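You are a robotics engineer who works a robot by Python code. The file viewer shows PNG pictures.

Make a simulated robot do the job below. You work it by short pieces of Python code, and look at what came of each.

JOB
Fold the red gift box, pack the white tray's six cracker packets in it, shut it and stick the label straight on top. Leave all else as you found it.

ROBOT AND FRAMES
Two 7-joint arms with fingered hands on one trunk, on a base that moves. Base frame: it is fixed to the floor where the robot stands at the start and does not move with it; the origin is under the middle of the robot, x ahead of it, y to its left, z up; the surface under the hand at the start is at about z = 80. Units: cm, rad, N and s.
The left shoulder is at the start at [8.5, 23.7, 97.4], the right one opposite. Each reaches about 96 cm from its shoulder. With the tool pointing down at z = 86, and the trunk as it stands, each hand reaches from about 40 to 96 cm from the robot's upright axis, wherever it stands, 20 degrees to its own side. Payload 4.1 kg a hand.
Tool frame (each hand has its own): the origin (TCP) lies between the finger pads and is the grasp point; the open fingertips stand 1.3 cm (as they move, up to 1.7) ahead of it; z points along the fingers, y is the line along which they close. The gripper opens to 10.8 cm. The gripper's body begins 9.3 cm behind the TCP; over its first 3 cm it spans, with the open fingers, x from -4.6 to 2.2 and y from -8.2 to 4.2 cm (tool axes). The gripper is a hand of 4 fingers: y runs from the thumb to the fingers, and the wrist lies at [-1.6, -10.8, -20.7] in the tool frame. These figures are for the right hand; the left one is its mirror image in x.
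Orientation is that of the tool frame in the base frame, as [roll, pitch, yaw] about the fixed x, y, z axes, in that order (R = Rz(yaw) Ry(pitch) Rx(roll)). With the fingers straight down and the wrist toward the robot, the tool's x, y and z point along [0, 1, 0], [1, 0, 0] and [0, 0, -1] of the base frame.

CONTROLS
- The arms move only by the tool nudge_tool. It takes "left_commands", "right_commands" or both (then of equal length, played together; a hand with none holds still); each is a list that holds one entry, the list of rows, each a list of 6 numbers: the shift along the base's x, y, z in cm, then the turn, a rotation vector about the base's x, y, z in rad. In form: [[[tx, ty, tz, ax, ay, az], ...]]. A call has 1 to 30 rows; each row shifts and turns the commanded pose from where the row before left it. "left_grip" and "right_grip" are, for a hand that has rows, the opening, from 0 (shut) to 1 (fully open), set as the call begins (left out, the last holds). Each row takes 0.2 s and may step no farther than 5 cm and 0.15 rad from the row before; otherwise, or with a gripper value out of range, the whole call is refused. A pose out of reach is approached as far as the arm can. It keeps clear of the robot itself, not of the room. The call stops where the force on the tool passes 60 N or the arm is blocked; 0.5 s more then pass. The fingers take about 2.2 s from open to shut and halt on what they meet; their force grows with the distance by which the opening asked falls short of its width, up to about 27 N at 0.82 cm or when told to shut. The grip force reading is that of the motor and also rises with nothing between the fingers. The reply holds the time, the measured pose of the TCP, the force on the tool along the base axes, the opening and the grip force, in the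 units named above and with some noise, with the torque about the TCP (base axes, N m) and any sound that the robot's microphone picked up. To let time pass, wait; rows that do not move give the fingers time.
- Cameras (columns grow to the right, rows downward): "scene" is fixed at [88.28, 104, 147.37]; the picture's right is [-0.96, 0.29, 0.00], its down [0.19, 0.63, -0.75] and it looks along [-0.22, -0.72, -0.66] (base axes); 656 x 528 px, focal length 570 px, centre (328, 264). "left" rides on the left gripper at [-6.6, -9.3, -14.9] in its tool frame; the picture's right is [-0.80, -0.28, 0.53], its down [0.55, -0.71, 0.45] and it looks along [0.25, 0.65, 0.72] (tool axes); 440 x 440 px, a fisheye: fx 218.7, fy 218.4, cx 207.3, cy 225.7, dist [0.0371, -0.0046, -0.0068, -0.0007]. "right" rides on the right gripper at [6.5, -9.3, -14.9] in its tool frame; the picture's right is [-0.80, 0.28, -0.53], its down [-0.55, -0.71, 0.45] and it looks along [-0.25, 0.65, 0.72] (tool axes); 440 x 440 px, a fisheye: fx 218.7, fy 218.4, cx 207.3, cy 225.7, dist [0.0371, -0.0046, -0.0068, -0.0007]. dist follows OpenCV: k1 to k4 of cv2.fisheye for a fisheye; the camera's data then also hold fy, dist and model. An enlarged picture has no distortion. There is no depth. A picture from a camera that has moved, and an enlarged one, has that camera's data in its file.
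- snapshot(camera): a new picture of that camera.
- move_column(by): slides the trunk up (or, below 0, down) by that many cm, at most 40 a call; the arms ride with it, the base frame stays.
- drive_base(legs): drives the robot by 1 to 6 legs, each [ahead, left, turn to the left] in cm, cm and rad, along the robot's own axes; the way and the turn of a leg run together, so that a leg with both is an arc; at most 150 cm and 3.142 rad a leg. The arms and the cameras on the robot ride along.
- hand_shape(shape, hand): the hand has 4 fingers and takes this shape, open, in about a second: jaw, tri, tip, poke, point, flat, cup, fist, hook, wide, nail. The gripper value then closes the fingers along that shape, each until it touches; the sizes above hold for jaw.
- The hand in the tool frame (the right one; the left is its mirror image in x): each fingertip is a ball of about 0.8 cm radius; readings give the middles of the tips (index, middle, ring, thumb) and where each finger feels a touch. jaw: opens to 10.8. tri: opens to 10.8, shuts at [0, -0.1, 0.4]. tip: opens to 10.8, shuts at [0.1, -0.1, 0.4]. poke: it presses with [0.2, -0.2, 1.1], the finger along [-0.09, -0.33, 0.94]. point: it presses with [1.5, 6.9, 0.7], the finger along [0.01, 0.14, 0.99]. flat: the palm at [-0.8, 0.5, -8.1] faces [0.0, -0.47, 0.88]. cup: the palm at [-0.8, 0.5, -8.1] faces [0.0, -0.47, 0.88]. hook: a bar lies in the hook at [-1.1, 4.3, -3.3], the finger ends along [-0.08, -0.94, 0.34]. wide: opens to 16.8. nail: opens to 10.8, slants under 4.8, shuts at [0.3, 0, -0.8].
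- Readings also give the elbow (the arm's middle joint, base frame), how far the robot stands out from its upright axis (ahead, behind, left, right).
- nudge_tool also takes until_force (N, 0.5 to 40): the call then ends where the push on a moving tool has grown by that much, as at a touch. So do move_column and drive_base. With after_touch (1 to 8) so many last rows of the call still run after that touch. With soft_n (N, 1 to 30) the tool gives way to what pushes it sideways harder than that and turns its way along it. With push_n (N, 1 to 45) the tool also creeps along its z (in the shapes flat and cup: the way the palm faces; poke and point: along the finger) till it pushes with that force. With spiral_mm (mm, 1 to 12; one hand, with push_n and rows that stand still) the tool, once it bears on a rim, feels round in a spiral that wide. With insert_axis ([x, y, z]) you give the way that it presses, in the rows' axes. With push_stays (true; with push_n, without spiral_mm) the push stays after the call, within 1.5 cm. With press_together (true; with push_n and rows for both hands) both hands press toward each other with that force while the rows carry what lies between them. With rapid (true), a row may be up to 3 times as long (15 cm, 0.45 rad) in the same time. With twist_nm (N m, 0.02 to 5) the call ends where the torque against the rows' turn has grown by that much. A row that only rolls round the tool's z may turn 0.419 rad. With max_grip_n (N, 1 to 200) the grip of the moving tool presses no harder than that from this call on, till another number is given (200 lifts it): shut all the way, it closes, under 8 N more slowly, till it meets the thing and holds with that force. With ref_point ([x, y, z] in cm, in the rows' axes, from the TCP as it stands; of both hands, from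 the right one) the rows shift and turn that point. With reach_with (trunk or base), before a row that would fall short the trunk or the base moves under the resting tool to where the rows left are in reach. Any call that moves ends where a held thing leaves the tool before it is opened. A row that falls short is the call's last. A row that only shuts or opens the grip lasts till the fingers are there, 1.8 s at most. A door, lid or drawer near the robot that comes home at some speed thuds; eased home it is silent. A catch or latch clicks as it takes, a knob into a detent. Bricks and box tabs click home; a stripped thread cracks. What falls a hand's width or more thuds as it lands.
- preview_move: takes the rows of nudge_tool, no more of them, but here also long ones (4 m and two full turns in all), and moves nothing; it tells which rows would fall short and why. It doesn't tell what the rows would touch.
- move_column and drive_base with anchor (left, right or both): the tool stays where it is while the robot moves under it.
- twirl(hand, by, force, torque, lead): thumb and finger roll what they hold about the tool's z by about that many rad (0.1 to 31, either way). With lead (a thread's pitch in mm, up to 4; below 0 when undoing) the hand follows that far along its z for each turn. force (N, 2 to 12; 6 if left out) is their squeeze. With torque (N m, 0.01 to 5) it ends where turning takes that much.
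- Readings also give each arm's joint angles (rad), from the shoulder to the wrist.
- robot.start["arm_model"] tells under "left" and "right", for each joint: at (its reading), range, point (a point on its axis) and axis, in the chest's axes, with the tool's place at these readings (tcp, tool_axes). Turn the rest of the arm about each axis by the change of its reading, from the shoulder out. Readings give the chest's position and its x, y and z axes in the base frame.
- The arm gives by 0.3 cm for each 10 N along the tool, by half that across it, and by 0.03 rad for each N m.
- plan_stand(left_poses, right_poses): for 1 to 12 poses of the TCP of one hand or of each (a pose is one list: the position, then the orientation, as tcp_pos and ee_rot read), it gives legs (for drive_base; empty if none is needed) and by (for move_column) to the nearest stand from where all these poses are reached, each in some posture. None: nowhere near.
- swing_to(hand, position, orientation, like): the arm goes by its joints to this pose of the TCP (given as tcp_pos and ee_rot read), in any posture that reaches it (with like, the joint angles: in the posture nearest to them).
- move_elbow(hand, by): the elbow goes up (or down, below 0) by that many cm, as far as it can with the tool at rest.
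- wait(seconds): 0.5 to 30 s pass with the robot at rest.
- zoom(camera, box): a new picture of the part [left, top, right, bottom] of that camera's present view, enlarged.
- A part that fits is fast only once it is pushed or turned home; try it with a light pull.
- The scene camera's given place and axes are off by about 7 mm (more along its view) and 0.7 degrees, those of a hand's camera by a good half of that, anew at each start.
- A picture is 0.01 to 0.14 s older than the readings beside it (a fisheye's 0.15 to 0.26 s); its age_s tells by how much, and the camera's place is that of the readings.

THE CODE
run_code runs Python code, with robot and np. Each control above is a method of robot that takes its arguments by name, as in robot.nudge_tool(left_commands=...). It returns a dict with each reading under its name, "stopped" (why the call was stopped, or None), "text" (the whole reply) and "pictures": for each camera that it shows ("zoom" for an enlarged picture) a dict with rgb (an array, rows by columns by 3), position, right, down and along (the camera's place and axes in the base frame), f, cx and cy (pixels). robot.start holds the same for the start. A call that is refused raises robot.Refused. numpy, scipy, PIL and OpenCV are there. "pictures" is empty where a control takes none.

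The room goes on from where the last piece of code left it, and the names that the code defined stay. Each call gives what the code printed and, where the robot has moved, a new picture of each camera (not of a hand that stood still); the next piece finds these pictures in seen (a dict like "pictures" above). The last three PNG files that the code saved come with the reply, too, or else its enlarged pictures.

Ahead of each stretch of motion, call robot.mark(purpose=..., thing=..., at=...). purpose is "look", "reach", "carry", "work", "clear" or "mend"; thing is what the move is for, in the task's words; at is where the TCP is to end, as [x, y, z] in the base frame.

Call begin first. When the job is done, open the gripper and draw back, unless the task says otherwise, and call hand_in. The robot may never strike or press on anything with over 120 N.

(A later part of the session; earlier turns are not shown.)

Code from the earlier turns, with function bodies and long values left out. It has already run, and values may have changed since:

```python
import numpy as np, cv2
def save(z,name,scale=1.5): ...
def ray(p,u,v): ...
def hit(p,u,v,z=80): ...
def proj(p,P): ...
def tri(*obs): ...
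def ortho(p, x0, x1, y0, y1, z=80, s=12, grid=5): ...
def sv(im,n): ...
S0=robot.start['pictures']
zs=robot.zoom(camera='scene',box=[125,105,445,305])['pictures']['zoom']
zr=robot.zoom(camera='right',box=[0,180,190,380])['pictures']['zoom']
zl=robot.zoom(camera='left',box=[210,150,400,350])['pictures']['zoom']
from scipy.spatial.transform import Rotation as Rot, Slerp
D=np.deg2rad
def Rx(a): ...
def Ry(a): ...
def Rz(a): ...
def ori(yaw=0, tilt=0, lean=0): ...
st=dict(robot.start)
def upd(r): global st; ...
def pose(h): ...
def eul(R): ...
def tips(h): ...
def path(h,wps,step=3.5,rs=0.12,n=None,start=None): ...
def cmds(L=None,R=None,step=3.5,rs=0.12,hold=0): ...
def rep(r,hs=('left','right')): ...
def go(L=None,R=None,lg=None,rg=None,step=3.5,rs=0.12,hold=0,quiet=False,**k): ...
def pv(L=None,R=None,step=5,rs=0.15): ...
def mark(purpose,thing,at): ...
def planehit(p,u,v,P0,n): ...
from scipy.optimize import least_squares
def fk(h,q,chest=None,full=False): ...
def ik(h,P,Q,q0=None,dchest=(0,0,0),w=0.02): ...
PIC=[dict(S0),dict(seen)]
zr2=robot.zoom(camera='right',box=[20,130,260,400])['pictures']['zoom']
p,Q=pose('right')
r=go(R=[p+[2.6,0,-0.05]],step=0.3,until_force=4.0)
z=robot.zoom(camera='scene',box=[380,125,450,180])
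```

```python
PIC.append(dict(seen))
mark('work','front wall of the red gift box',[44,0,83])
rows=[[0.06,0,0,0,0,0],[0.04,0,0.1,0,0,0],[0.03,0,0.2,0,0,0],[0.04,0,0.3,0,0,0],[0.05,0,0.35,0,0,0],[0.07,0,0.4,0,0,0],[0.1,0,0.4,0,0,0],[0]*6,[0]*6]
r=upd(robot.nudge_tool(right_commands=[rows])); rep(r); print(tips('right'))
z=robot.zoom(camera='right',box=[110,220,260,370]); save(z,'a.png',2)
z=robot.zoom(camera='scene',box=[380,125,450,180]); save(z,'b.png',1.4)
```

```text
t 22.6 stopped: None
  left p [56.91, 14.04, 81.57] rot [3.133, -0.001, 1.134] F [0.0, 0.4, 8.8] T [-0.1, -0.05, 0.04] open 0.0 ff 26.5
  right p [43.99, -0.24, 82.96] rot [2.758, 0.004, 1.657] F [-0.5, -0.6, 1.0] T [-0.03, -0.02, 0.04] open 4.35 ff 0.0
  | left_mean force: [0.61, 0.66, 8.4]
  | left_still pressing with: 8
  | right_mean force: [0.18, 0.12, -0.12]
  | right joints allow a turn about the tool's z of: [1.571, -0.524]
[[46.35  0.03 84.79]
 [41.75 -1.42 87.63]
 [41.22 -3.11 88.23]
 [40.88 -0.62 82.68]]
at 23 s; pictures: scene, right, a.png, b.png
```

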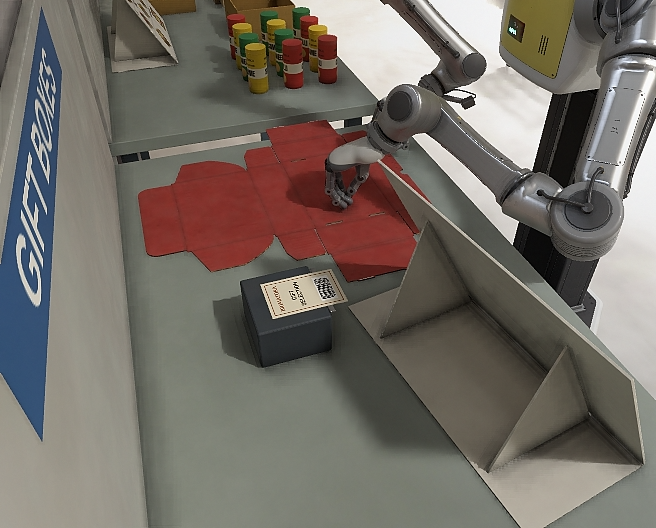

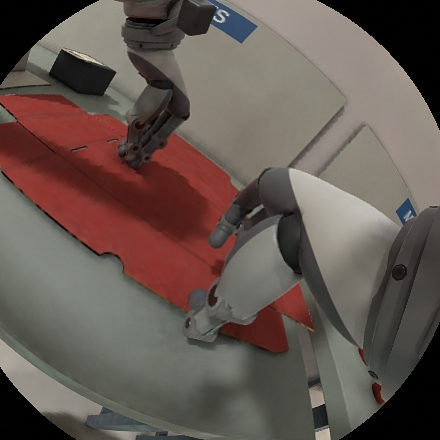

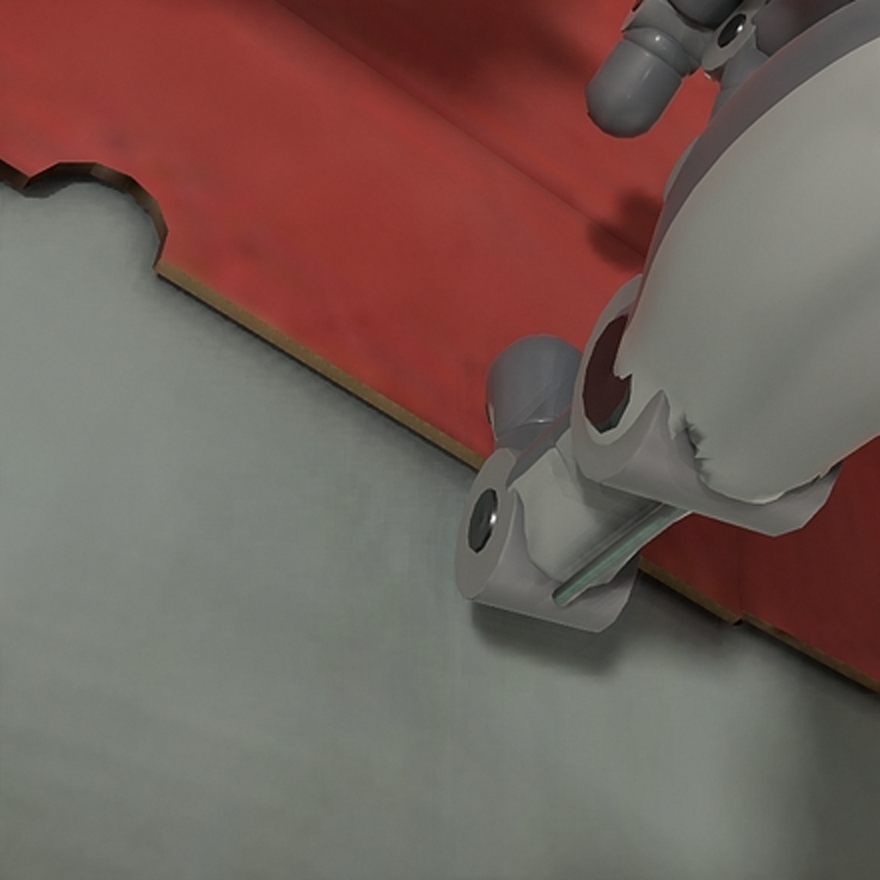

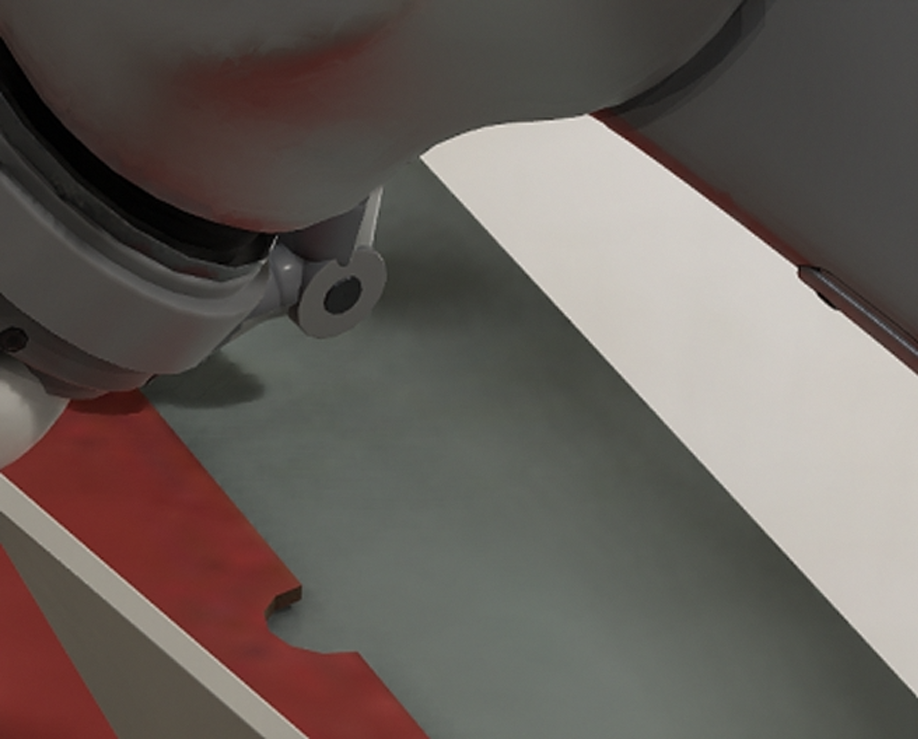

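```python
PIC.append(dict(seen))
mark('mend','front wall of the red gift box',[43.8,0,81.1])
r=go(R=[[43.0,0,82.0],[42.9,0,81.08]],step=0.6,quiet=True); print(r['right_tcp_pos'],r['right_ft_force'])
p,Q=pose('right')
r=go(R=[p+[2.2,0,-0.02]],step=0.3,until_force=5.0); print(tips('right'))
z=robot.zoom(camera='right',box=[110,220,260,370]); save(z,'a.png',2)
z=robot.zoom(camera='scene',box=[380,125,450,180]); save(z,'b.png',1.4)
```

```text
[42.84, 0.01, 81.12] [-1.6, 0.4, 4.8]
t 25.5 stopped: stopped in row 5 (right hand): the force on the tool changed by as much as was asked; the commanded pose now lies on the row's line, as far along as the tool got
  right p [43.77, 0.16, 81.15] rot [2.77, 0.002, 1.658] F [-3.1, 0.9, 4.5] T [-0.01, 0.18, -0.03] open 4.41 ff 0.0
  | left_still pressing with: 8
  | right_touch: [-, -, -, [0.01, -3.31, -0.14]]
  | right joints allow a turn about the tool's z of: [1.396, -0.524]
  | stopped in row 5 (right hand): the force on the tool changed by as much as was asked; the commanded pose now lies on the row's line, as far along as the tool got
[[46.15  0.43 82.95]
 [41.59 -1.03 85.84]
 [41.07 -2.72 86.45]
 [40.7  -0.2  80.86]]
at 25 s; pictures: scene, right, a.png, b.png
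```

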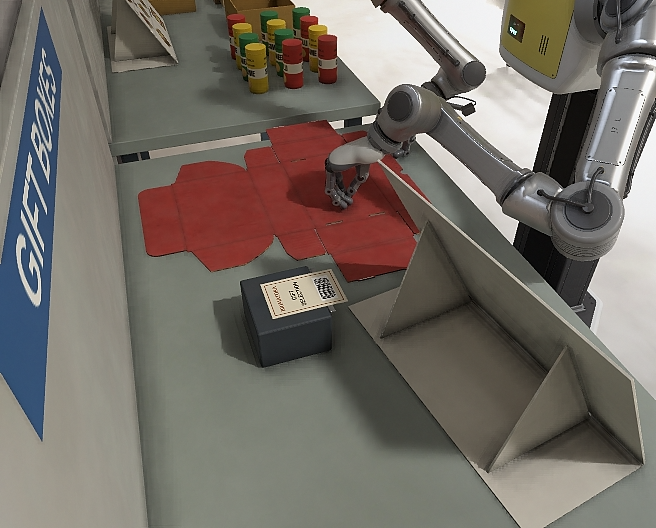

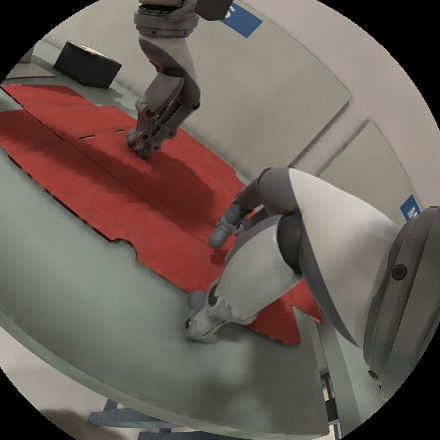

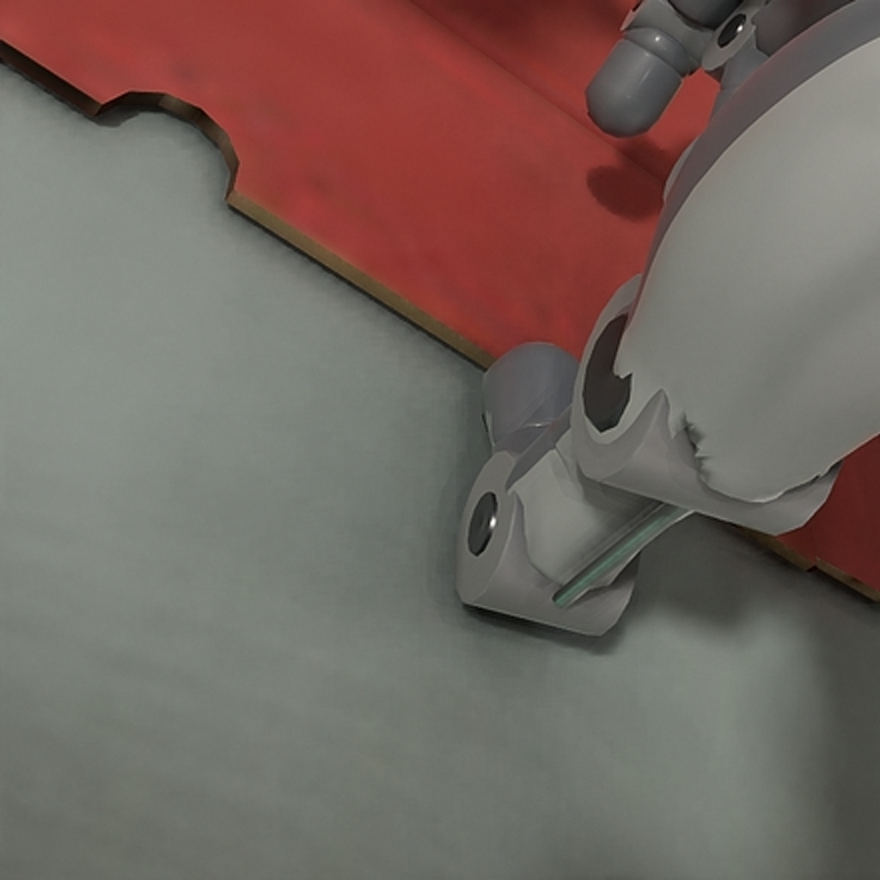

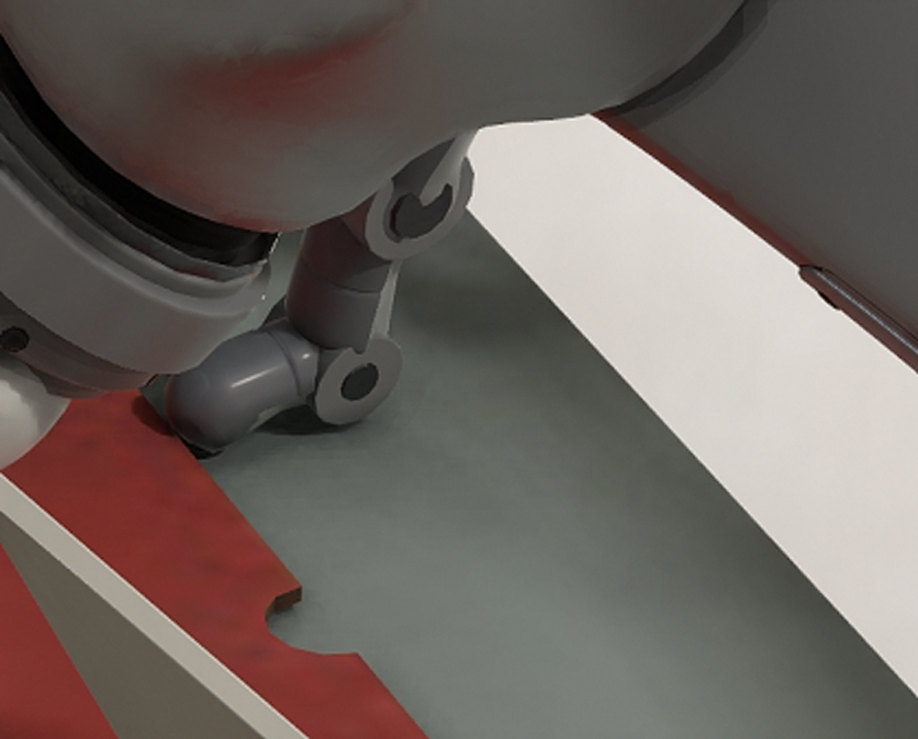

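```python
PIC.append(dict(seen))
mark('work','front wall of the red gift box',[46,0,86.5])
p0,Q=pose('right')
W=[p0+[7.85*(1-np.cos(a))+0.12+0.1*a,0,7.85*np.sin(a)-0.08] for a in D(np.arange(3,43,3))]
r=go(R=W,step=0.45,hold=3); print(tips('right'))
z=robot.zoom(camera='right',box=[110,220,260,370]); save(z,'a.png',2)
```

```text
t 29.2 stopped: None
  right p [46.01, -0.0, 86.1] rot [2.758, 0.002, 1.657] F [0.6, 0.2, 0.3] T [0.01, -0.01, -0.01] open 4.29 ff 0.0
  | left_mean force: [0.68, 0.66, 8.45]
  | left_still pressing with: 8
  | right_mean force: [0.18, -0.42, -0.19]
  | right joints allow a turn about the tool's z of: [5.585, -0.524]
[[48.37  0.27 87.93]
 [43.77 -1.19 90.77]
 [43.24 -2.88 91.36]
 [42.95 -0.36 85.77]]
at 29 s; pictures: scene, right, a.png
```

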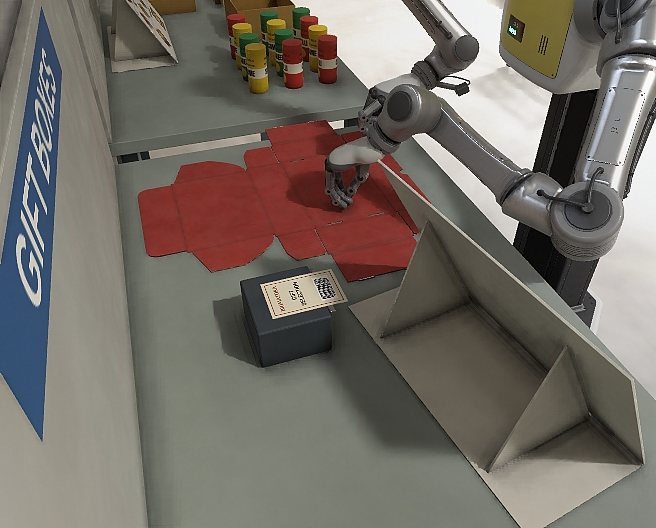

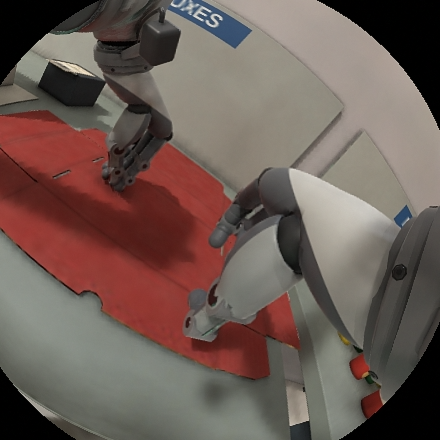

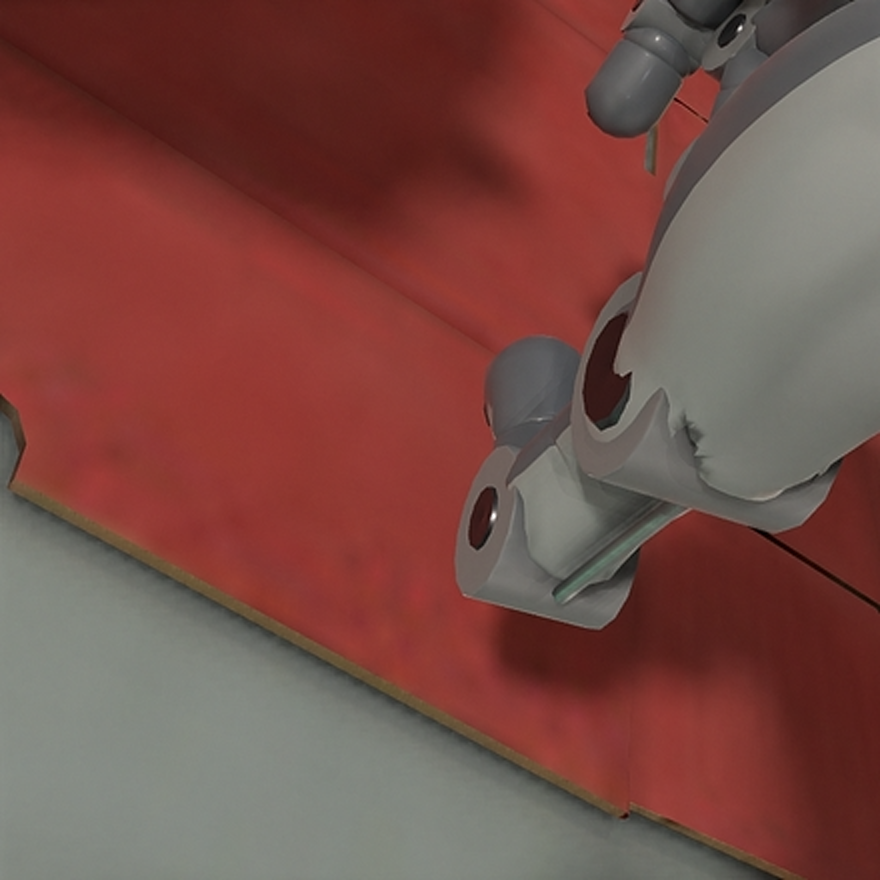

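```python
PIC.append(dict(seen))
zs2=robot.zoom(camera='scene',box=[125,105,445,305])['pictures']['zoom']
a=ortho(zs,35,100,-26,40,z=80.2,s=14);b=ortho(zs2,35,100,-26,40,z=80.2,s=14)
sv(b,'a.png'); sv((a//2+b//2),'b.png')
z=robot.zoom(camera='right',box=[40,240,160,360]); save(z,'c.png',2)
```

```text
at 29 s; pictures: a.png, b.png, c.png
```

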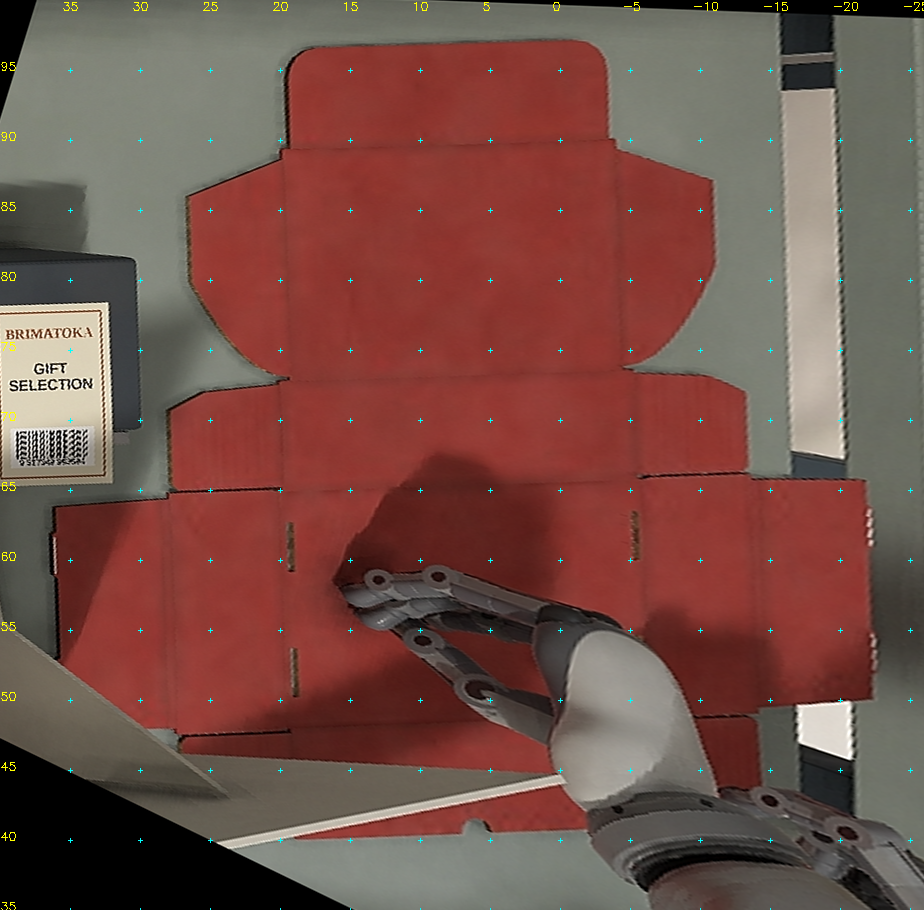

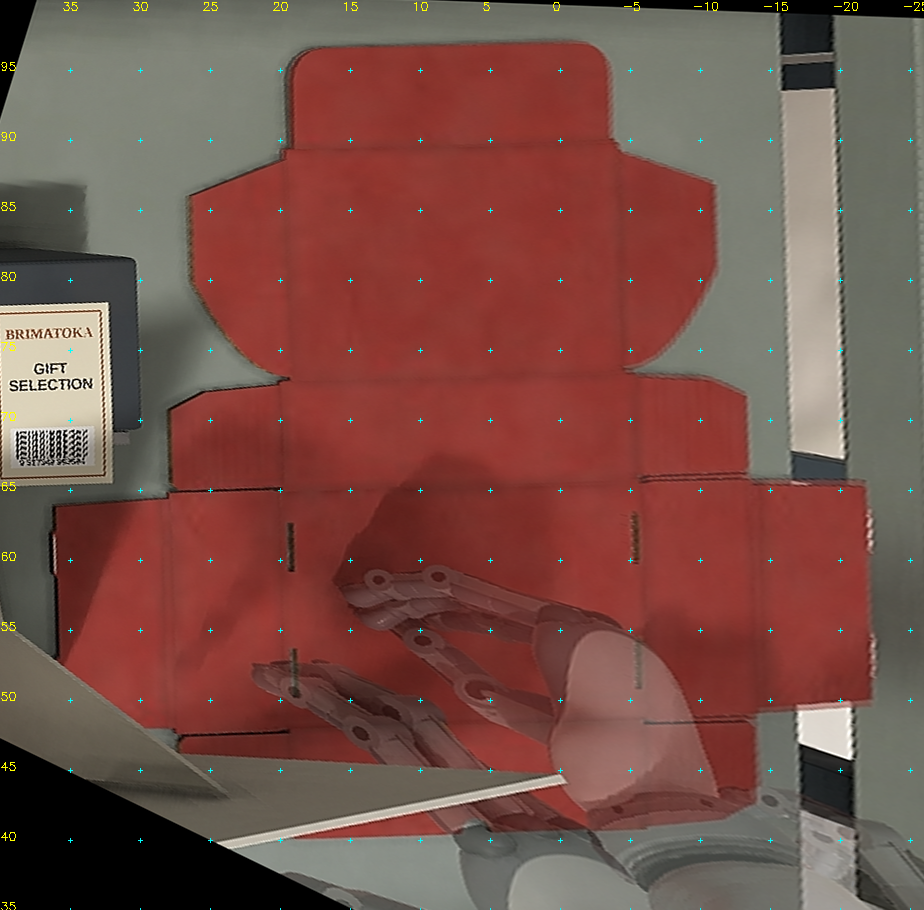

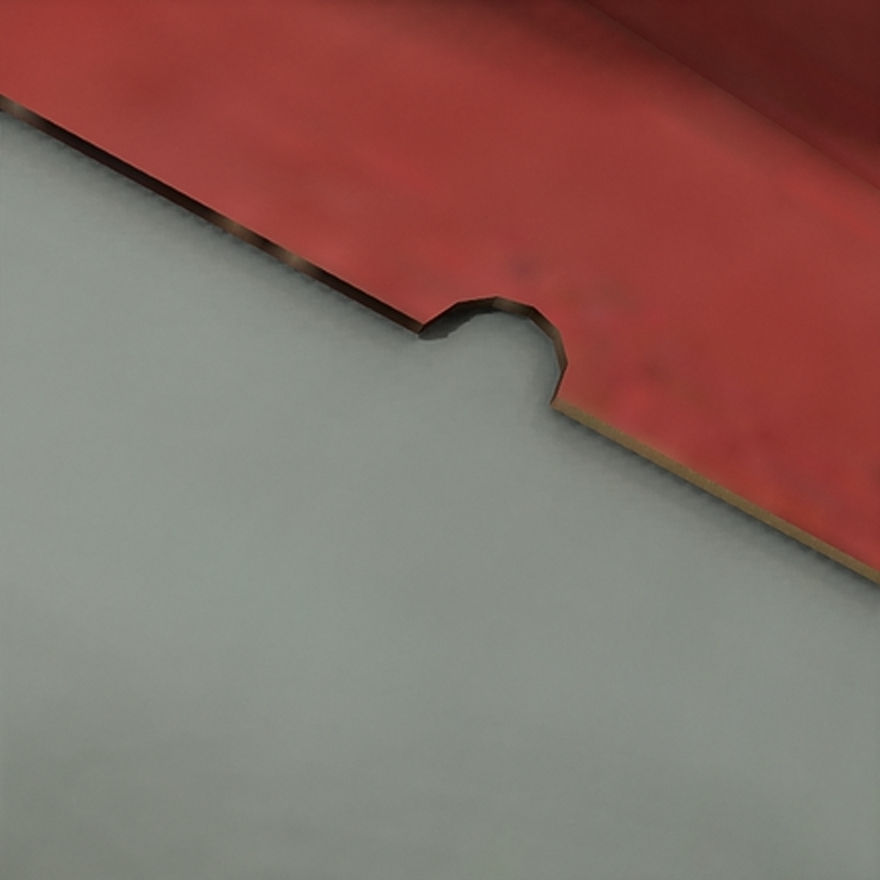

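```python
mark('mend','front wall of the red gift box',[46,2.5,86])
r=upd(robot.nudge_tool(left_commands=[[[0]*6]*2],push_n=20,push_stays=True)); rep(r,['left'])
r=go(R=[[43.2,2,83],[42.9,2.5,81.8]],step=1.2,quiet=True); print(r['right_tcp_pos'],r['right_ft_force'])
p0=np.array([44.1,2.5,81.13])
W=[[43.0,2.5,81.2],[43.4,2.5,81.13],p0]+[p0+[7.85*(1-np.cos(a))+0.55*min(a,0.5),0,7.85*np.sin(a)] for a in D(np.arange(2,25,2))]
r=go(R=W,step=0.35,hold=0); print(tips('right'))
z=robot.zoom(camera='right',box=[110,220,260,370]); save(z,'a.png',2)
```

```text
t 30.1 stopped: None
  left p [57.0, 14.07, 81.62] rot [3.127, 0.002, 1.131] F [-1.2, 2.1, 18.3] T [-0.17, -0.07, 0.0] open 0.0 ff 26.2
  | left_mean force: [-0.42, 1.52, 15.49]
  | left_still pressing with: 20
  | right_mean force: [0.06, 0.26, 0.1]
  | left joints allow a turn about the tool's z of: [4.014, -0.873]
[42.81, 2.54, 81.89] [-0.5, 0.2, -0.6]
t 35.1 stopped: None
  right p [45.08, 2.59, 84.14] rot [2.757, 0.002, 1.658] F [-0.6, -0.9, 0.2] T [0.01, 0.0, 0.02] open 4.31 ff 0.1
  | left_still pressing with: 20
  | right joints allow a turn about the tool's z of: [1.047, -0.524]
[[47.44  2.86 85.97]
 [42.83  1.4  88.8 ]
 [42.31 -0.29 89.4 ]
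 [42.    2.22 83.86]]
at 35 s; pictures: scene, right, a.png
```

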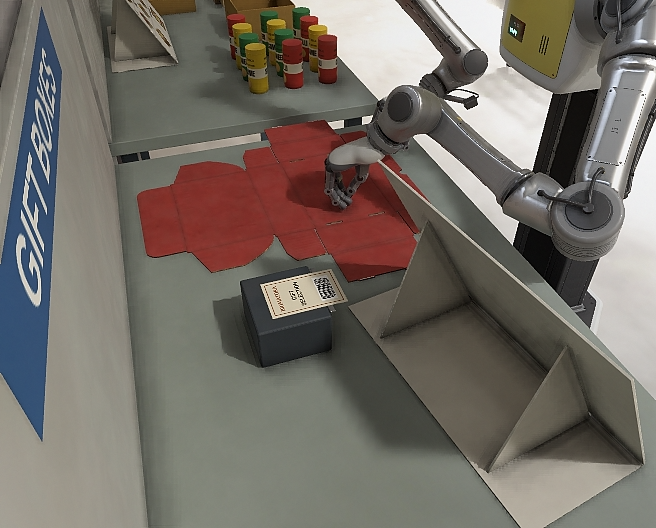

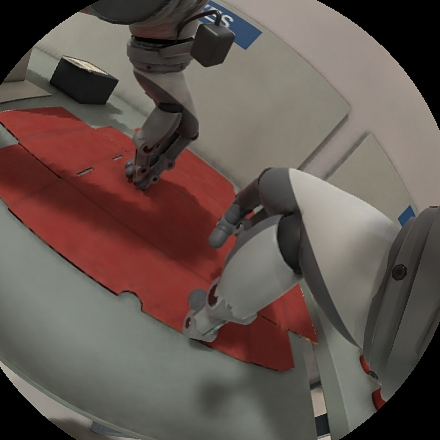

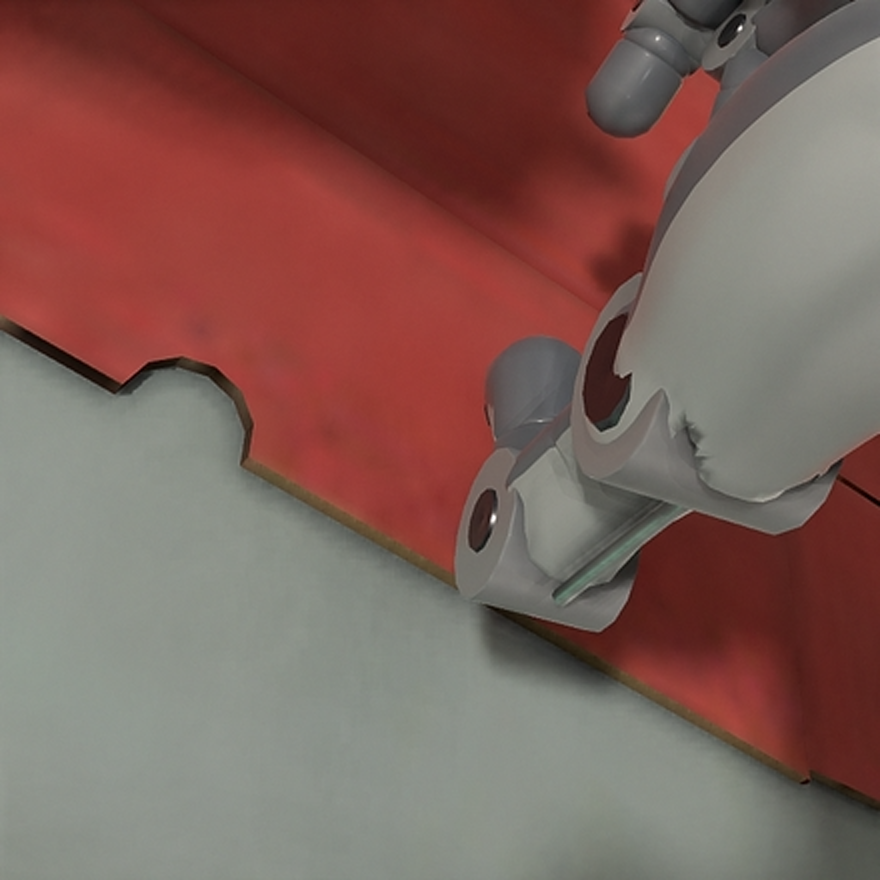

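```python
PIC.append(dict(seen))
CAL={'scene':np.zeros(6),'left':np.zeros(6),'right':np.zeros(6)}
def cal(p,name,c=None):
    c=CAL[name] if c is None else c
    M=np.stack([p['right'],p['down'],p['along']],1)
    u,_,vt=np.linalg.svd(M); M=u@vt
    M2=M@Rot.from_rotvec(c[3:]).as_matrix()
    q=dict(p); q['position']=np.array(p['position'])+M@c[:3]; q['right'],q['down'],q['along']=M2.T; return q
def redness(im):
    im=im.astype(np.float32); return (im[...,0]-im[...,1])/(im[...,0]+im[...,1]+10)
from scipy.ndimage import map_coordinates, gaussian_filter
def b2w(bp,P):
    P=np.atleast_2d(np.array(P,float)); return P@Rz(bp[2]).T+[bp[0],bp[1],80.3]
names=['xf','ye','xi','yi','yd','xt','yt','xi2']
def segs(d):
    xf,ye,xi,yi,yd,xt,yt,xi2=d; S=[]
    for s in (1,-1):
        S+= [((-xf,2*s),(-xf,12*s),(-1,0)),((-13.3,ye*s),(-9.7,ye*s),(0,s)),((9.7,ye*s),(13.3,ye*s),(0,s)),
             ((-xi,22*s),(-xi2,28*s),(-1,0)),((xi,22*s),(xi2,28*s),(1,0)),((-2.2,yi*s),(2.2,yi*s),(0,s)),
             ((24.5,yd*s),(28.5,yd*s),(0,s)),((xt,0),(xt,8.5*s),(1,0)),((33.5,yt*s),(36.5,yt*s),(0,s))]
    P=[];N=[]
    for a,b,n in S:
        for t in np.linspace(0,1,7): P.append(np.r_[np.array(a)*(1-t)+np.array(b)*t,0]); N.append(np.r_[n,0])
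    return np.array(P),np.array(N,float)
def find_edges(p,Pw,Nw,rng=1.0):
    red=gaussian_filter(redness(p['rgb']),0.6); H,Wd=red.shape; out=[]
    ts=np.linspace(-rng,rng,81)
    for i,(P,N) in enumerate(zip(Pw,Nw)):
        if (P-p['position'])@p['along']<1: continue
        uv=proj(p,P+ts[:,None]*N)
        if uv.min()<2 or uv[:,0].max()>Wd-3 or uv[:,1].max()>H-3: continue
        v=map_coordinates(red,[uv[:,1],uv[:,0]],order=1)
        g=map_coordinates(p['rgb'][...,1].astype(float),[uv[:,1],uv[:,0]],order=1)
        if v[:8].min()<0.3 or v[-8:].max()>0.08 or g[-8:].min()<40: continue
        th=v[:8].mean()*0.62; k=np.argmax(v<th)
        f=(v[k-1]-th)/(v[k-1]-v[k]); out.append((i,uv[k-1]*(1-f)+uv[k]*f))
    return out
views=[('scene',zs),('left',S0['left']),('right',S0['right']),('left',zl),('right',zr),('right',zr2),('right',PIC[1]['right']),('left',PIC[2]['left']),('right',PIC[4]['right'])]
x0=np.r_[57.1,7.0,1.4,16.3,20.7,7.9,29.0,19.0,40.0,11.5,7.9,np.zeros(18)]
def unpack(x): return x[:3],x[3:11],{'scene':x[11:17],'left':x[17:23],'right':x[23:29]}
x=x0.copy()
for it,rng in enumerate((1.6,1.0,0.8)):
    bp,d,C=unpack(x); P,N=segs(d); obs=[]
    for nm,p in views: obs.append(find_edges(cal(p,nm,C[nm]),b2w(bp,P),N@Rz(bp[2]).T,rng))
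    def res(x):
        bp,d,C=unpack(x); P,N=segs(d); Pw=b2w(bp,P); Nw=N@Rz(bp[2]).T; Tw=np.cross(Nw,[0,0,1]); R=[]
        for (nm,p),o in zip(views,obs):
            if not o: continue
            q=cal(p,nm,C[nm]); idx=[i for i,_ in o]; uv=np.array([u for _,u in o])
            a=proj(q,Pw[idx]); t=proj(q,Pw[idx]+0.1*Tw[idx])-a; t/=np.linalg.norm(t,axis=1)[:,None]
            R.append(((uv-a)[:,0]*t[:,1]-(uv-a)[:,1]*t[:,0])/1.0)
        pri=np.r_[C['scene'][:3]/0.6,C['scene'][3:]/0.01,C['left'][:3]/0.3,C['left'][3:]/0.006,C['right'][:3]/0.3,C['right'][3:]/0.006]*2
        return np.r_[np.concatenate(R),pri]
    s=least_squares(res,x,loss='soft_l1',x_scale=np.r_[np.ones(11),np.tile([1,1,1,.02,.02,.02],3)]); x=s.x
    print([len(o) for o in obs],'rms',np.sqrt(np.mean(s.fun**2)))
bp,d,C=unpack(x); print(bp,dict(zip(names,d.round(2))))
for k in C: print(k,C[k][:3],np.rad2deg(C[k][3:]))
CAL={k:v.copy() for k,v in C.items()}; BP0=bp.copy(); DIM=d.copy()
def bortho(p,bp,x0,x1,y0,y1,s=20,z=0,grid=5):
    q=dict(p); Rb=Rz(bp[2]); q['position']=Rb.T@(p['position']-np.array([bp[0],bp[1],80.3]))
    for k in ('right','down','along'): q[k]=Rb.T@p[k]
    return ortho(q,x0,x1,y0,y1,z=z,s=s,grid=grid)
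def enh(im): 
    g=im.astype(np.float32)[...,0]; g=g/np.maximum(gaussian_filter(g,8),1); return np.clip((g-1)*1200+140,0,255).astype(np.uint8)
sv(bortho(cal(zs,'scene'),bp,-18,42,-31,31,s=16),'a.png')
sv(bortho(cal(zl,'left'),bp,-18,18,0,31,s=28),'b.png')
sv(bortho(cal(zr,'right'),bp,-18,18,-31,0,s=28),'c.png')
```

```text
[106, 86, 77, 42, 36, 82, 82, 72, 54] rms 0.7423036238853852
[107, 72, 77, 42, 37, 83, 82, 68, 60] rms 0.4827169496158891
[107, 65, 62, 42, 38, 80, 82, 58, 54] rms 0.48998394452320276
[57.46  6.46  1.48] {'xf': np.float64(16.36), 'ye': np.float64(20.93), 'xi': np.float64(8.18), 'yi': np.float64(29.43), 'yd': np.float64(18.94), 'xt': np.float64(40.12), 'yt': np.float64(11.6), 'xi2': np.float64(7.95)}
scene [ 0.11  0.61 -0.33] [ 0.37 -0.41 -0.08]
left [ 0.08 -0.35 -0.2 ] [-0.   -0.2   0.03]
right [0.73 0.21 0.14] [ 0.21  0.5  -0.26]
at 35 s; pictures: a.png, b.png, c.png
```

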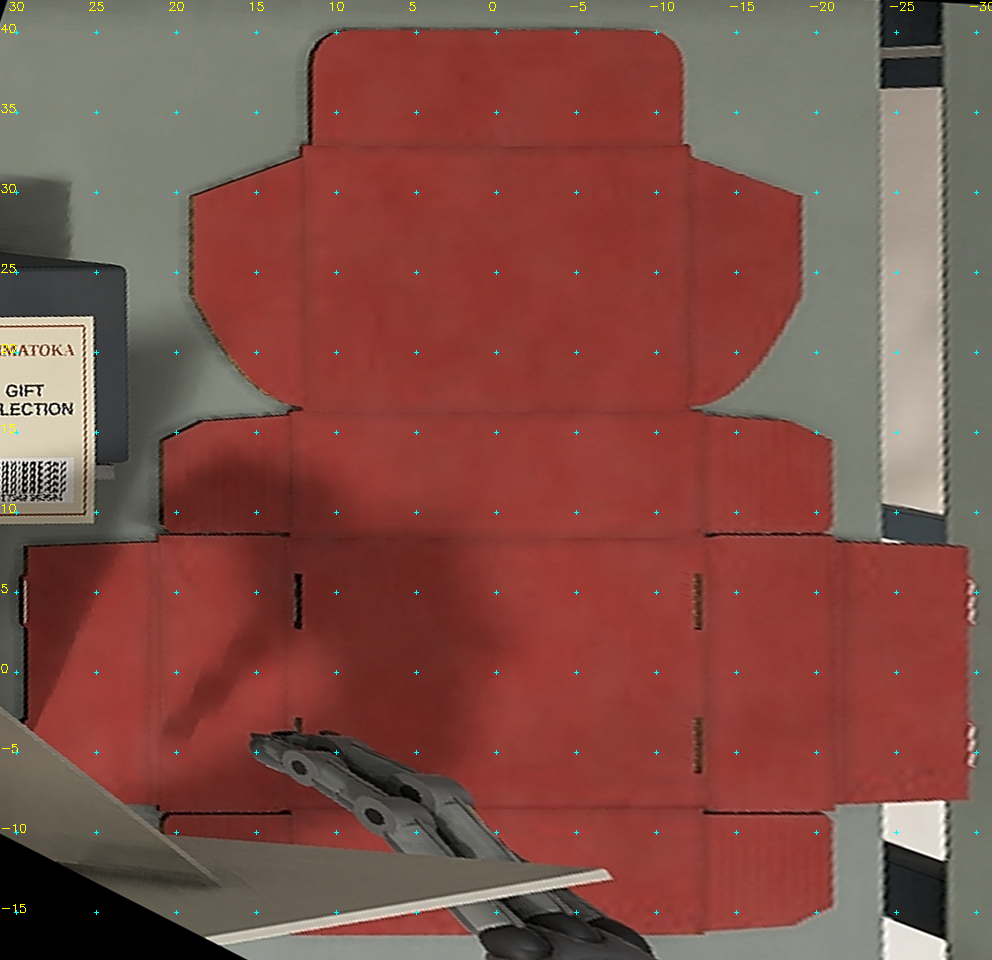

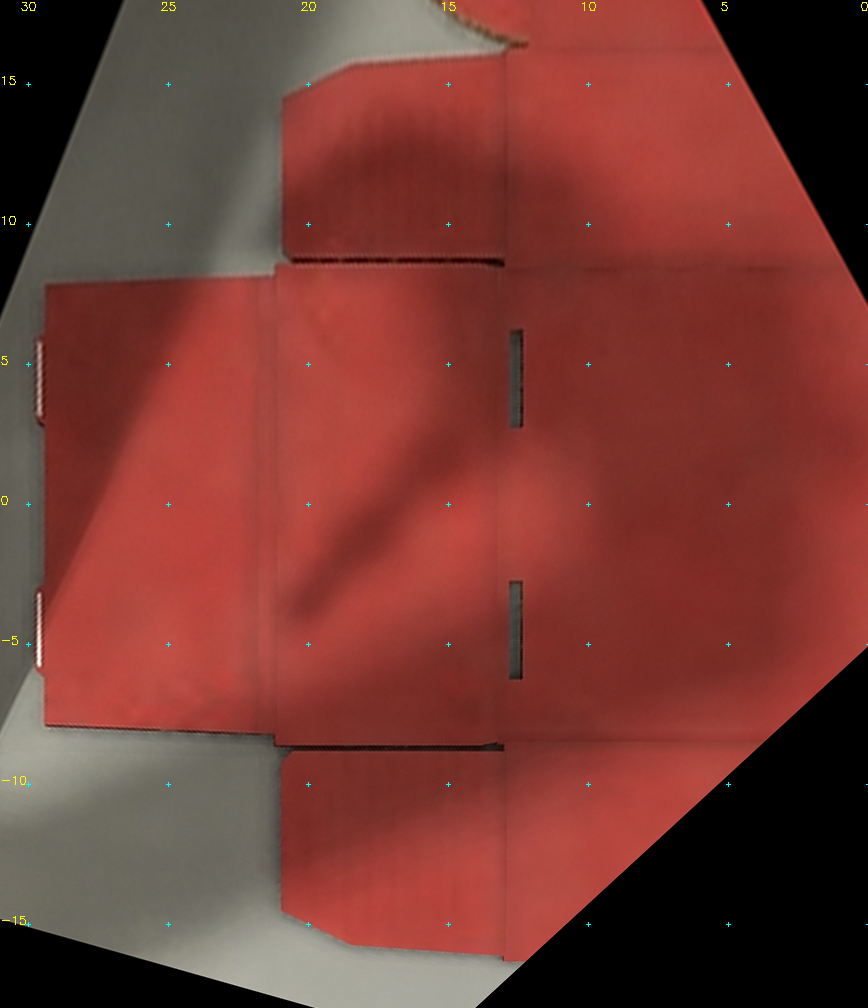

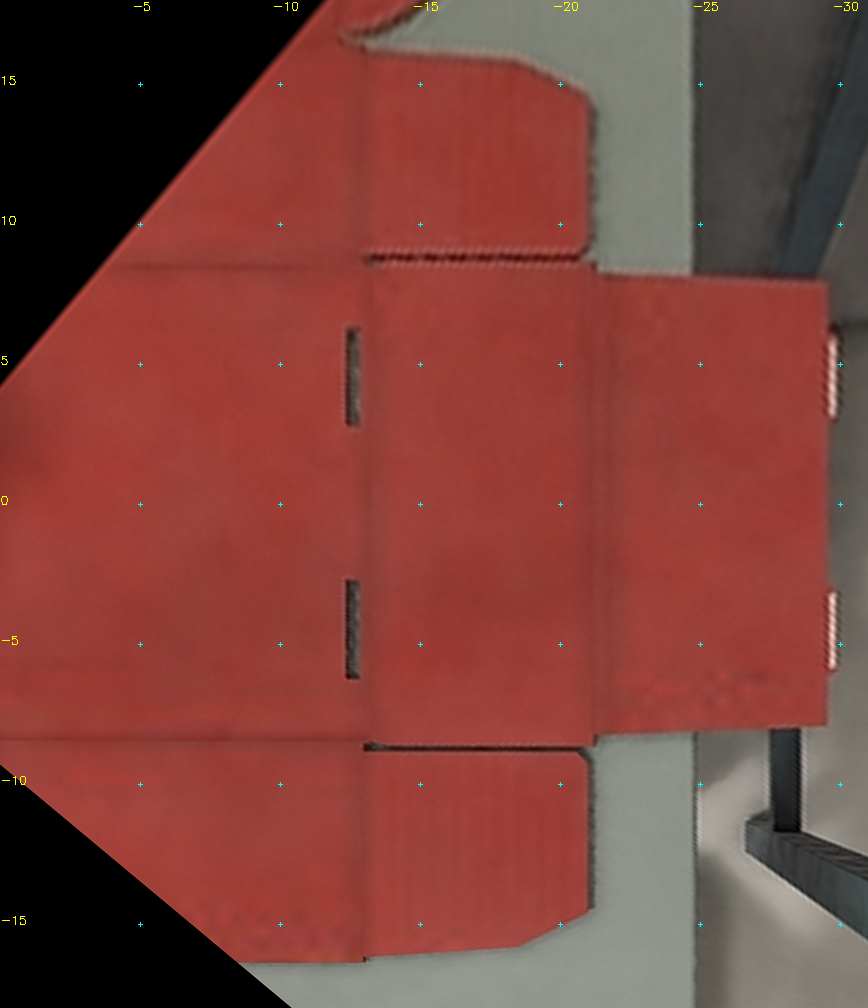

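```python
def fitflat(views,bp0,sel=None,rngs=(1.5,0.8)):
    P,N=segs(DIM)
    if sel is not None:
        m=sel(P); P=P[m];N=N[m]
    bp=np.array(bp0,float); V=[cal(p,nm) for nm,p in views]
    for rng in rngs:
        obs=[find_edges(q,b2w(bp,P),N@Rz(bp[2]).T,rng) for q in V]
        def res(bp):
            Pw=b2w(bp,P); Tw=np.cross(N@Rz(bp[2]).T,[0,0,1]); R=[]
            for q,o in zip(V,obs):
                if not o: continue
                idx=[i for i,_ in o]; uv=np.array([u for _,u in o])
                a=proj(q,Pw[idx]); t=proj(q,Pw[idx]+0.1*Tw[idx])-a; t/=np.linalg.norm(t,axis=1)[:,None]
                R.append((uv-a)[:,0]*t[:,1]-(uv-a)[:,1]*t[:,0])
            return np.concatenate(R)
        s=least_squares(res,bp,loss='soft_l1'); bp=s.x
    print('fit',bp,[len(o) for o in obs],'rms %.2f'%np.sqrt(np.mean(s.fun**2)))
    return bp
def Z(cam,box): return robot.zoom(camera=cam,box=box)['pictures']['zoom']
BP=fitflat([('scene',Z('scene',[125,105,445,305]))],[57.6,6.5,2.7])
def w2b(bp,P): return (np.atleast_2d(P)-[bp[0],bp[1],80.3])@Rz(bp[2])
print('left pin',w2b(BP,tips('left')[0]))
a=ortho(cal(zr,'right'),28,78,-32,-10,z=80,s=18,grid=2); b=ortho(cal(PIC[1]['right'],'right'),28,78,-20,14,z=80,s=18,grid=2)
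sv(np.hstack([b,a]),'a.png')
BT=np.array([46.8,5.4,-20])
def scoop(yaw,pitch): # fingers below, pointing to the left of heading yaw, pitched down
    z=np.array([0,np.cos(D(pitch)),-np.sin(D(pitch))]); x=np.array([1.,0,0]); return Rz(yaw)@np.stack([x,np.cross(z,x),z],1)
H=b2w(BT,[8.45,0,0])[0]; ax=Rz(BT[2])@np.array([0,-1.,0]); P=b2w(BT,[26.5,-17.3,0])[0]; q=np.array(st['right_joint angles'])
for Pp,Qq in [([45,-10,88],ori(-10,0)),([55,-15,90],ori(-45,-30))]+[(H+Rot.from_rotvec(ax*D(a)).apply(P-H),Rot.from_rotvec(ax*D(a)).as_matrix()@scoop(-20,25)) for a in (0,30,60,90,120)]:
    q,e,pts=ik('right',np.array(Pp),Qq,q0=q,dchest=(-9,0,0),w=0.1); print(np.array(Pp),'err %.2f'%e,q,'elbow',pts[3],'wrist',pts[5])
```

```text
fit [57.71  6.34  2.4 ] [110] rms 0.53
left pin [[-0.24  6.48  0.76]]
[ 45 -10  88] err 0.00 [ 1.91  0.75 -2.    2.05 -2.12  1.1  -1.06] elbow [ 33.9  -33.21 132.27] wrist [ 34.06  -9.71 108.71]
[ 55 -15  90] err 0.00 [ 1.63  0.88 -1.74  1.37 -1.4   1.23 -1.58] elbow [ 33.63 -40.26 124.09] wrist [ 54.55 -16.84 113.34]
[ 65.78 -19.92  80.3 ] err 0.00 [ 1.18  0.9  -1.54  1.02 -0.95  0.87 -1.17] elbow [ 30.67 -45.34 109.95] wrist [ 59.41 -32.71  98.86]
[ 63.51 -19.09  89.33] err 0.00 [ 1.24  1.13 -1.43  1.57 -1.81  0.6  -0.51] elbow [ 26.61 -50.9  115.91] wrist [ 48.63 -28.78 104.59]
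[ 57.3  -16.83  95.93] err 0.00 [ 1.    1.18 -1.07  2.12 -2.77  0.97  0.  ] elbow [ 22.69 -53.91 111.77] wrist [ 36.59 -24.4  103.81]
[ 48.82 -13.75  98.35] err 0.01 [-0.02  0.05  0.07  2.28 -2.81  0.71 -1.77] elbow [  0.05 -26.13  76.76] wrist [ 26.53 -20.74  96.73]
[ 40.34 -10.66  95.93] err 0.00 [-0.25  0.23 -0.19  2.14 -2.81 -0.17 -1.98] elbow [ -8.98 -31.8   78.04] wrist [ 21.15 -18.78  85.25]
at 35 s; pictures: a.png
```

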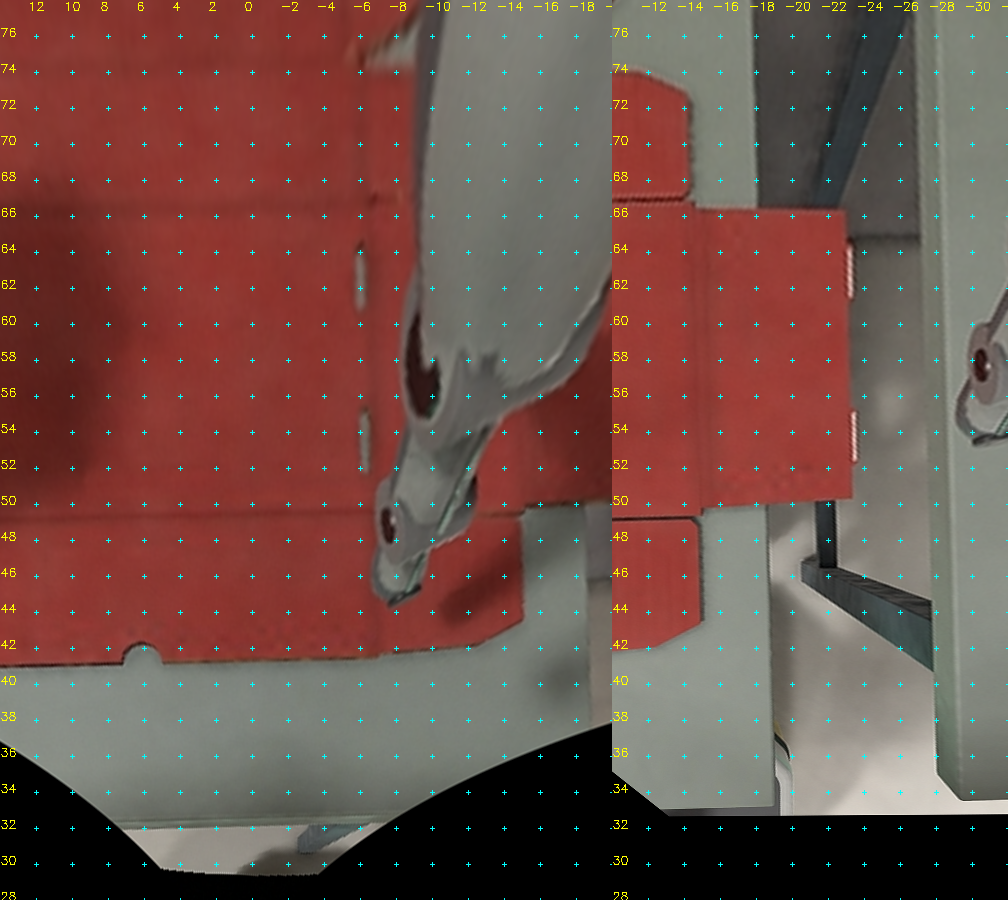

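```python
BT=np.array([48.3,4.6,-20])
Pr=b2w(BP,[1,-16.5,1.25])[0]
mark('reach','blank of the red gift box',Pr)
r=go(R=[([50,-3,86],ori(4,14)),(Pr+[-0.5,0.5,2.0],ori(2.4,3)),(Pr+[0,0,0.35],ori(2.4,2))],rg=0.68,step=2.0,rs=0.08); print(st['right_fingertips'],tips('right'))
mark('work','blank of the red gift box',Pr)
r=upd(robot.nudge_tool(left_commands=[[[0]*6]*4],right_commands=[[[0]*6]*4],push_n=9)); rep(r); print(tips('right'),tips('left'))
```

```text
t 37.8 stopped: None
  right p [59.44, -10.33, 81.98] rot [3.104, 0.001, 1.612] F [0.5, -0.2, 0.6] T [-0.01, 0.02, 0.01] open 7.16 ff 0.1
  | left_still pressing with: 20
  | right joints allow a turn about the tool's z of: [6.283, -2.269]
[[0.07, 4.31, 0.41], [-1.0, -0.42, -5.2], [-2.74, -0.73, -6.0], [-0.49, -4.5, 0.17]] [[ 63.76 -10.08  81.73]
 [ 58.87 -11.35  87.16]
 [ 58.6  -13.1   87.95]
 [ 54.97 -11.    81.64]]
t 39.1 stopped: None
  left p [57.0, 14.07, 81.65] rot [3.131, 0.0, 1.134] F [0.4, 1.4, 7.7] T [-0.06, -0.08, 0.03] open 0.0 ff 26.7
  right p [59.4, -10.23, 81.63] rot [3.112, 0.0, 1.613] F [1.8, -0.1, 8.5] T [-0.04, 0.46, 0.04] open 7.48 ff 0.1
  | left_mean force: [1.25, 1.18, 10.94]
  | right_mean force: [0.42, -0.3, 6.08]
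  | right_touch: [-, -, -, [-0.1, -5.01, 1.11]]
  | left joints allow a turn about the tool's z of: [4.014, -0.873]
  | right joints allow a turn about the tool's z of: [5.585, -2.269]
[[ 63.71  -9.98  81.35]
 [ 58.87 -11.25  86.82]
 [ 58.61 -13.01  87.61]
 [ 55.03 -10.93  81.21]] [[57.15 12.84 81.09]
 [56.99 15.32 81.7 ]
 [58.5  16.33 81.61]
 [56.97 13.79 81.6 ]]
at 39 s; pictures: scene, right
```

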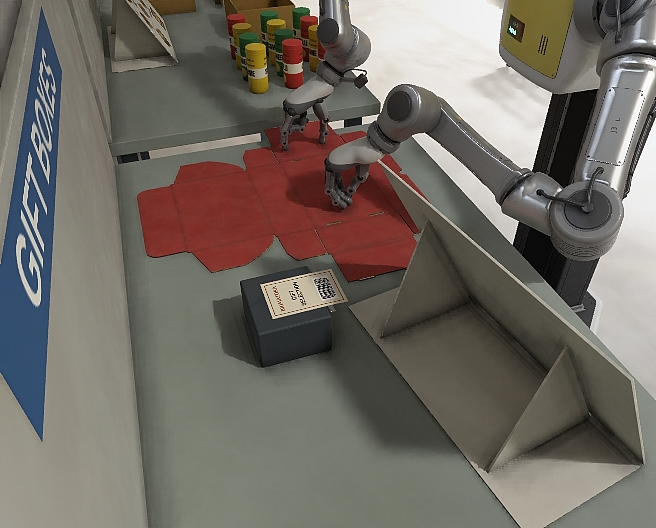

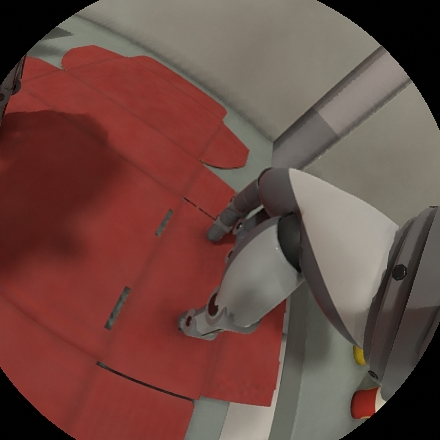

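```python
pl,Ql=pose('left'); pr,Qr=pose('right'); tl=tips('left')[0]
bl=w2b(BP,tl)[0]; br=w2b(BP,pr)[0]
WL=[];WR=[]
for t in np.linspace(0,1,9)[1:]:
    b=BP+(BT-BP)*t
    WL.append((b2w(b,bl)[0]+(pl-tl),Ql)); WR.append((b2w(b,br)[0],Rz(b[2]-BP[2])@Qr))
r=pv(L=WL,R=WR)
if 'every row' in r['text']:
    mark('work','blank of the red gift box',WR[-1][0])
    r=go(L=WL,R=WR,step=1.2,push_n=9,push_stays=True)
    BP=fitflat([('scene',Z('scene',[135,105,475,315]))],BT)
```

```text
every row is in reach
left fingertips at the last pose, as now bent (base frame): [[50.2, 10.8, 80.7], [50.1, 13.2, 81.3], [51.6, 14.3, 81.2], [50.1, 11.7, 81.2]]
right fingertips at the last pose, as now bent (base frame): [[47.7, -12.8, 81.0], [42.7, -12.1, 86.3], [41.8, -13.6, 87.2], [39.3, -10.3, 80.8]]
t 42.4 stopped: None
  left p [50.15, 11.91, 81.61] rot [3.13, 0.001, 1.134] F [1.3, 0.6, 8.6] T [-0.12, -0.11, 0.04] open 0.0 ff 27.3
  right p [43.67, -11.29, 81.34] rot [3.11, -0.002, 1.219] F [5.0, 0.3, 8.3] T [0.13, 0.21, -0.08] open 7.2 ff 0.0
  | left_still pressing with: 9
  | right_still pressing with: 9
  | right_touch: [[0.32, 4.82, 1.28], -, -, [-0.32, -4.46, 1.06]]
  | left joints allow a turn about the tool's z of: [4.363, -0.698]
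  | right joints allow a turn about the tool's z of: [4.363, -2.967]
fit [ 51.11   4.88 -15.32] [18] rms 2.50
at 42 s; pictures: scene, right, left, 073_zoom.png
```

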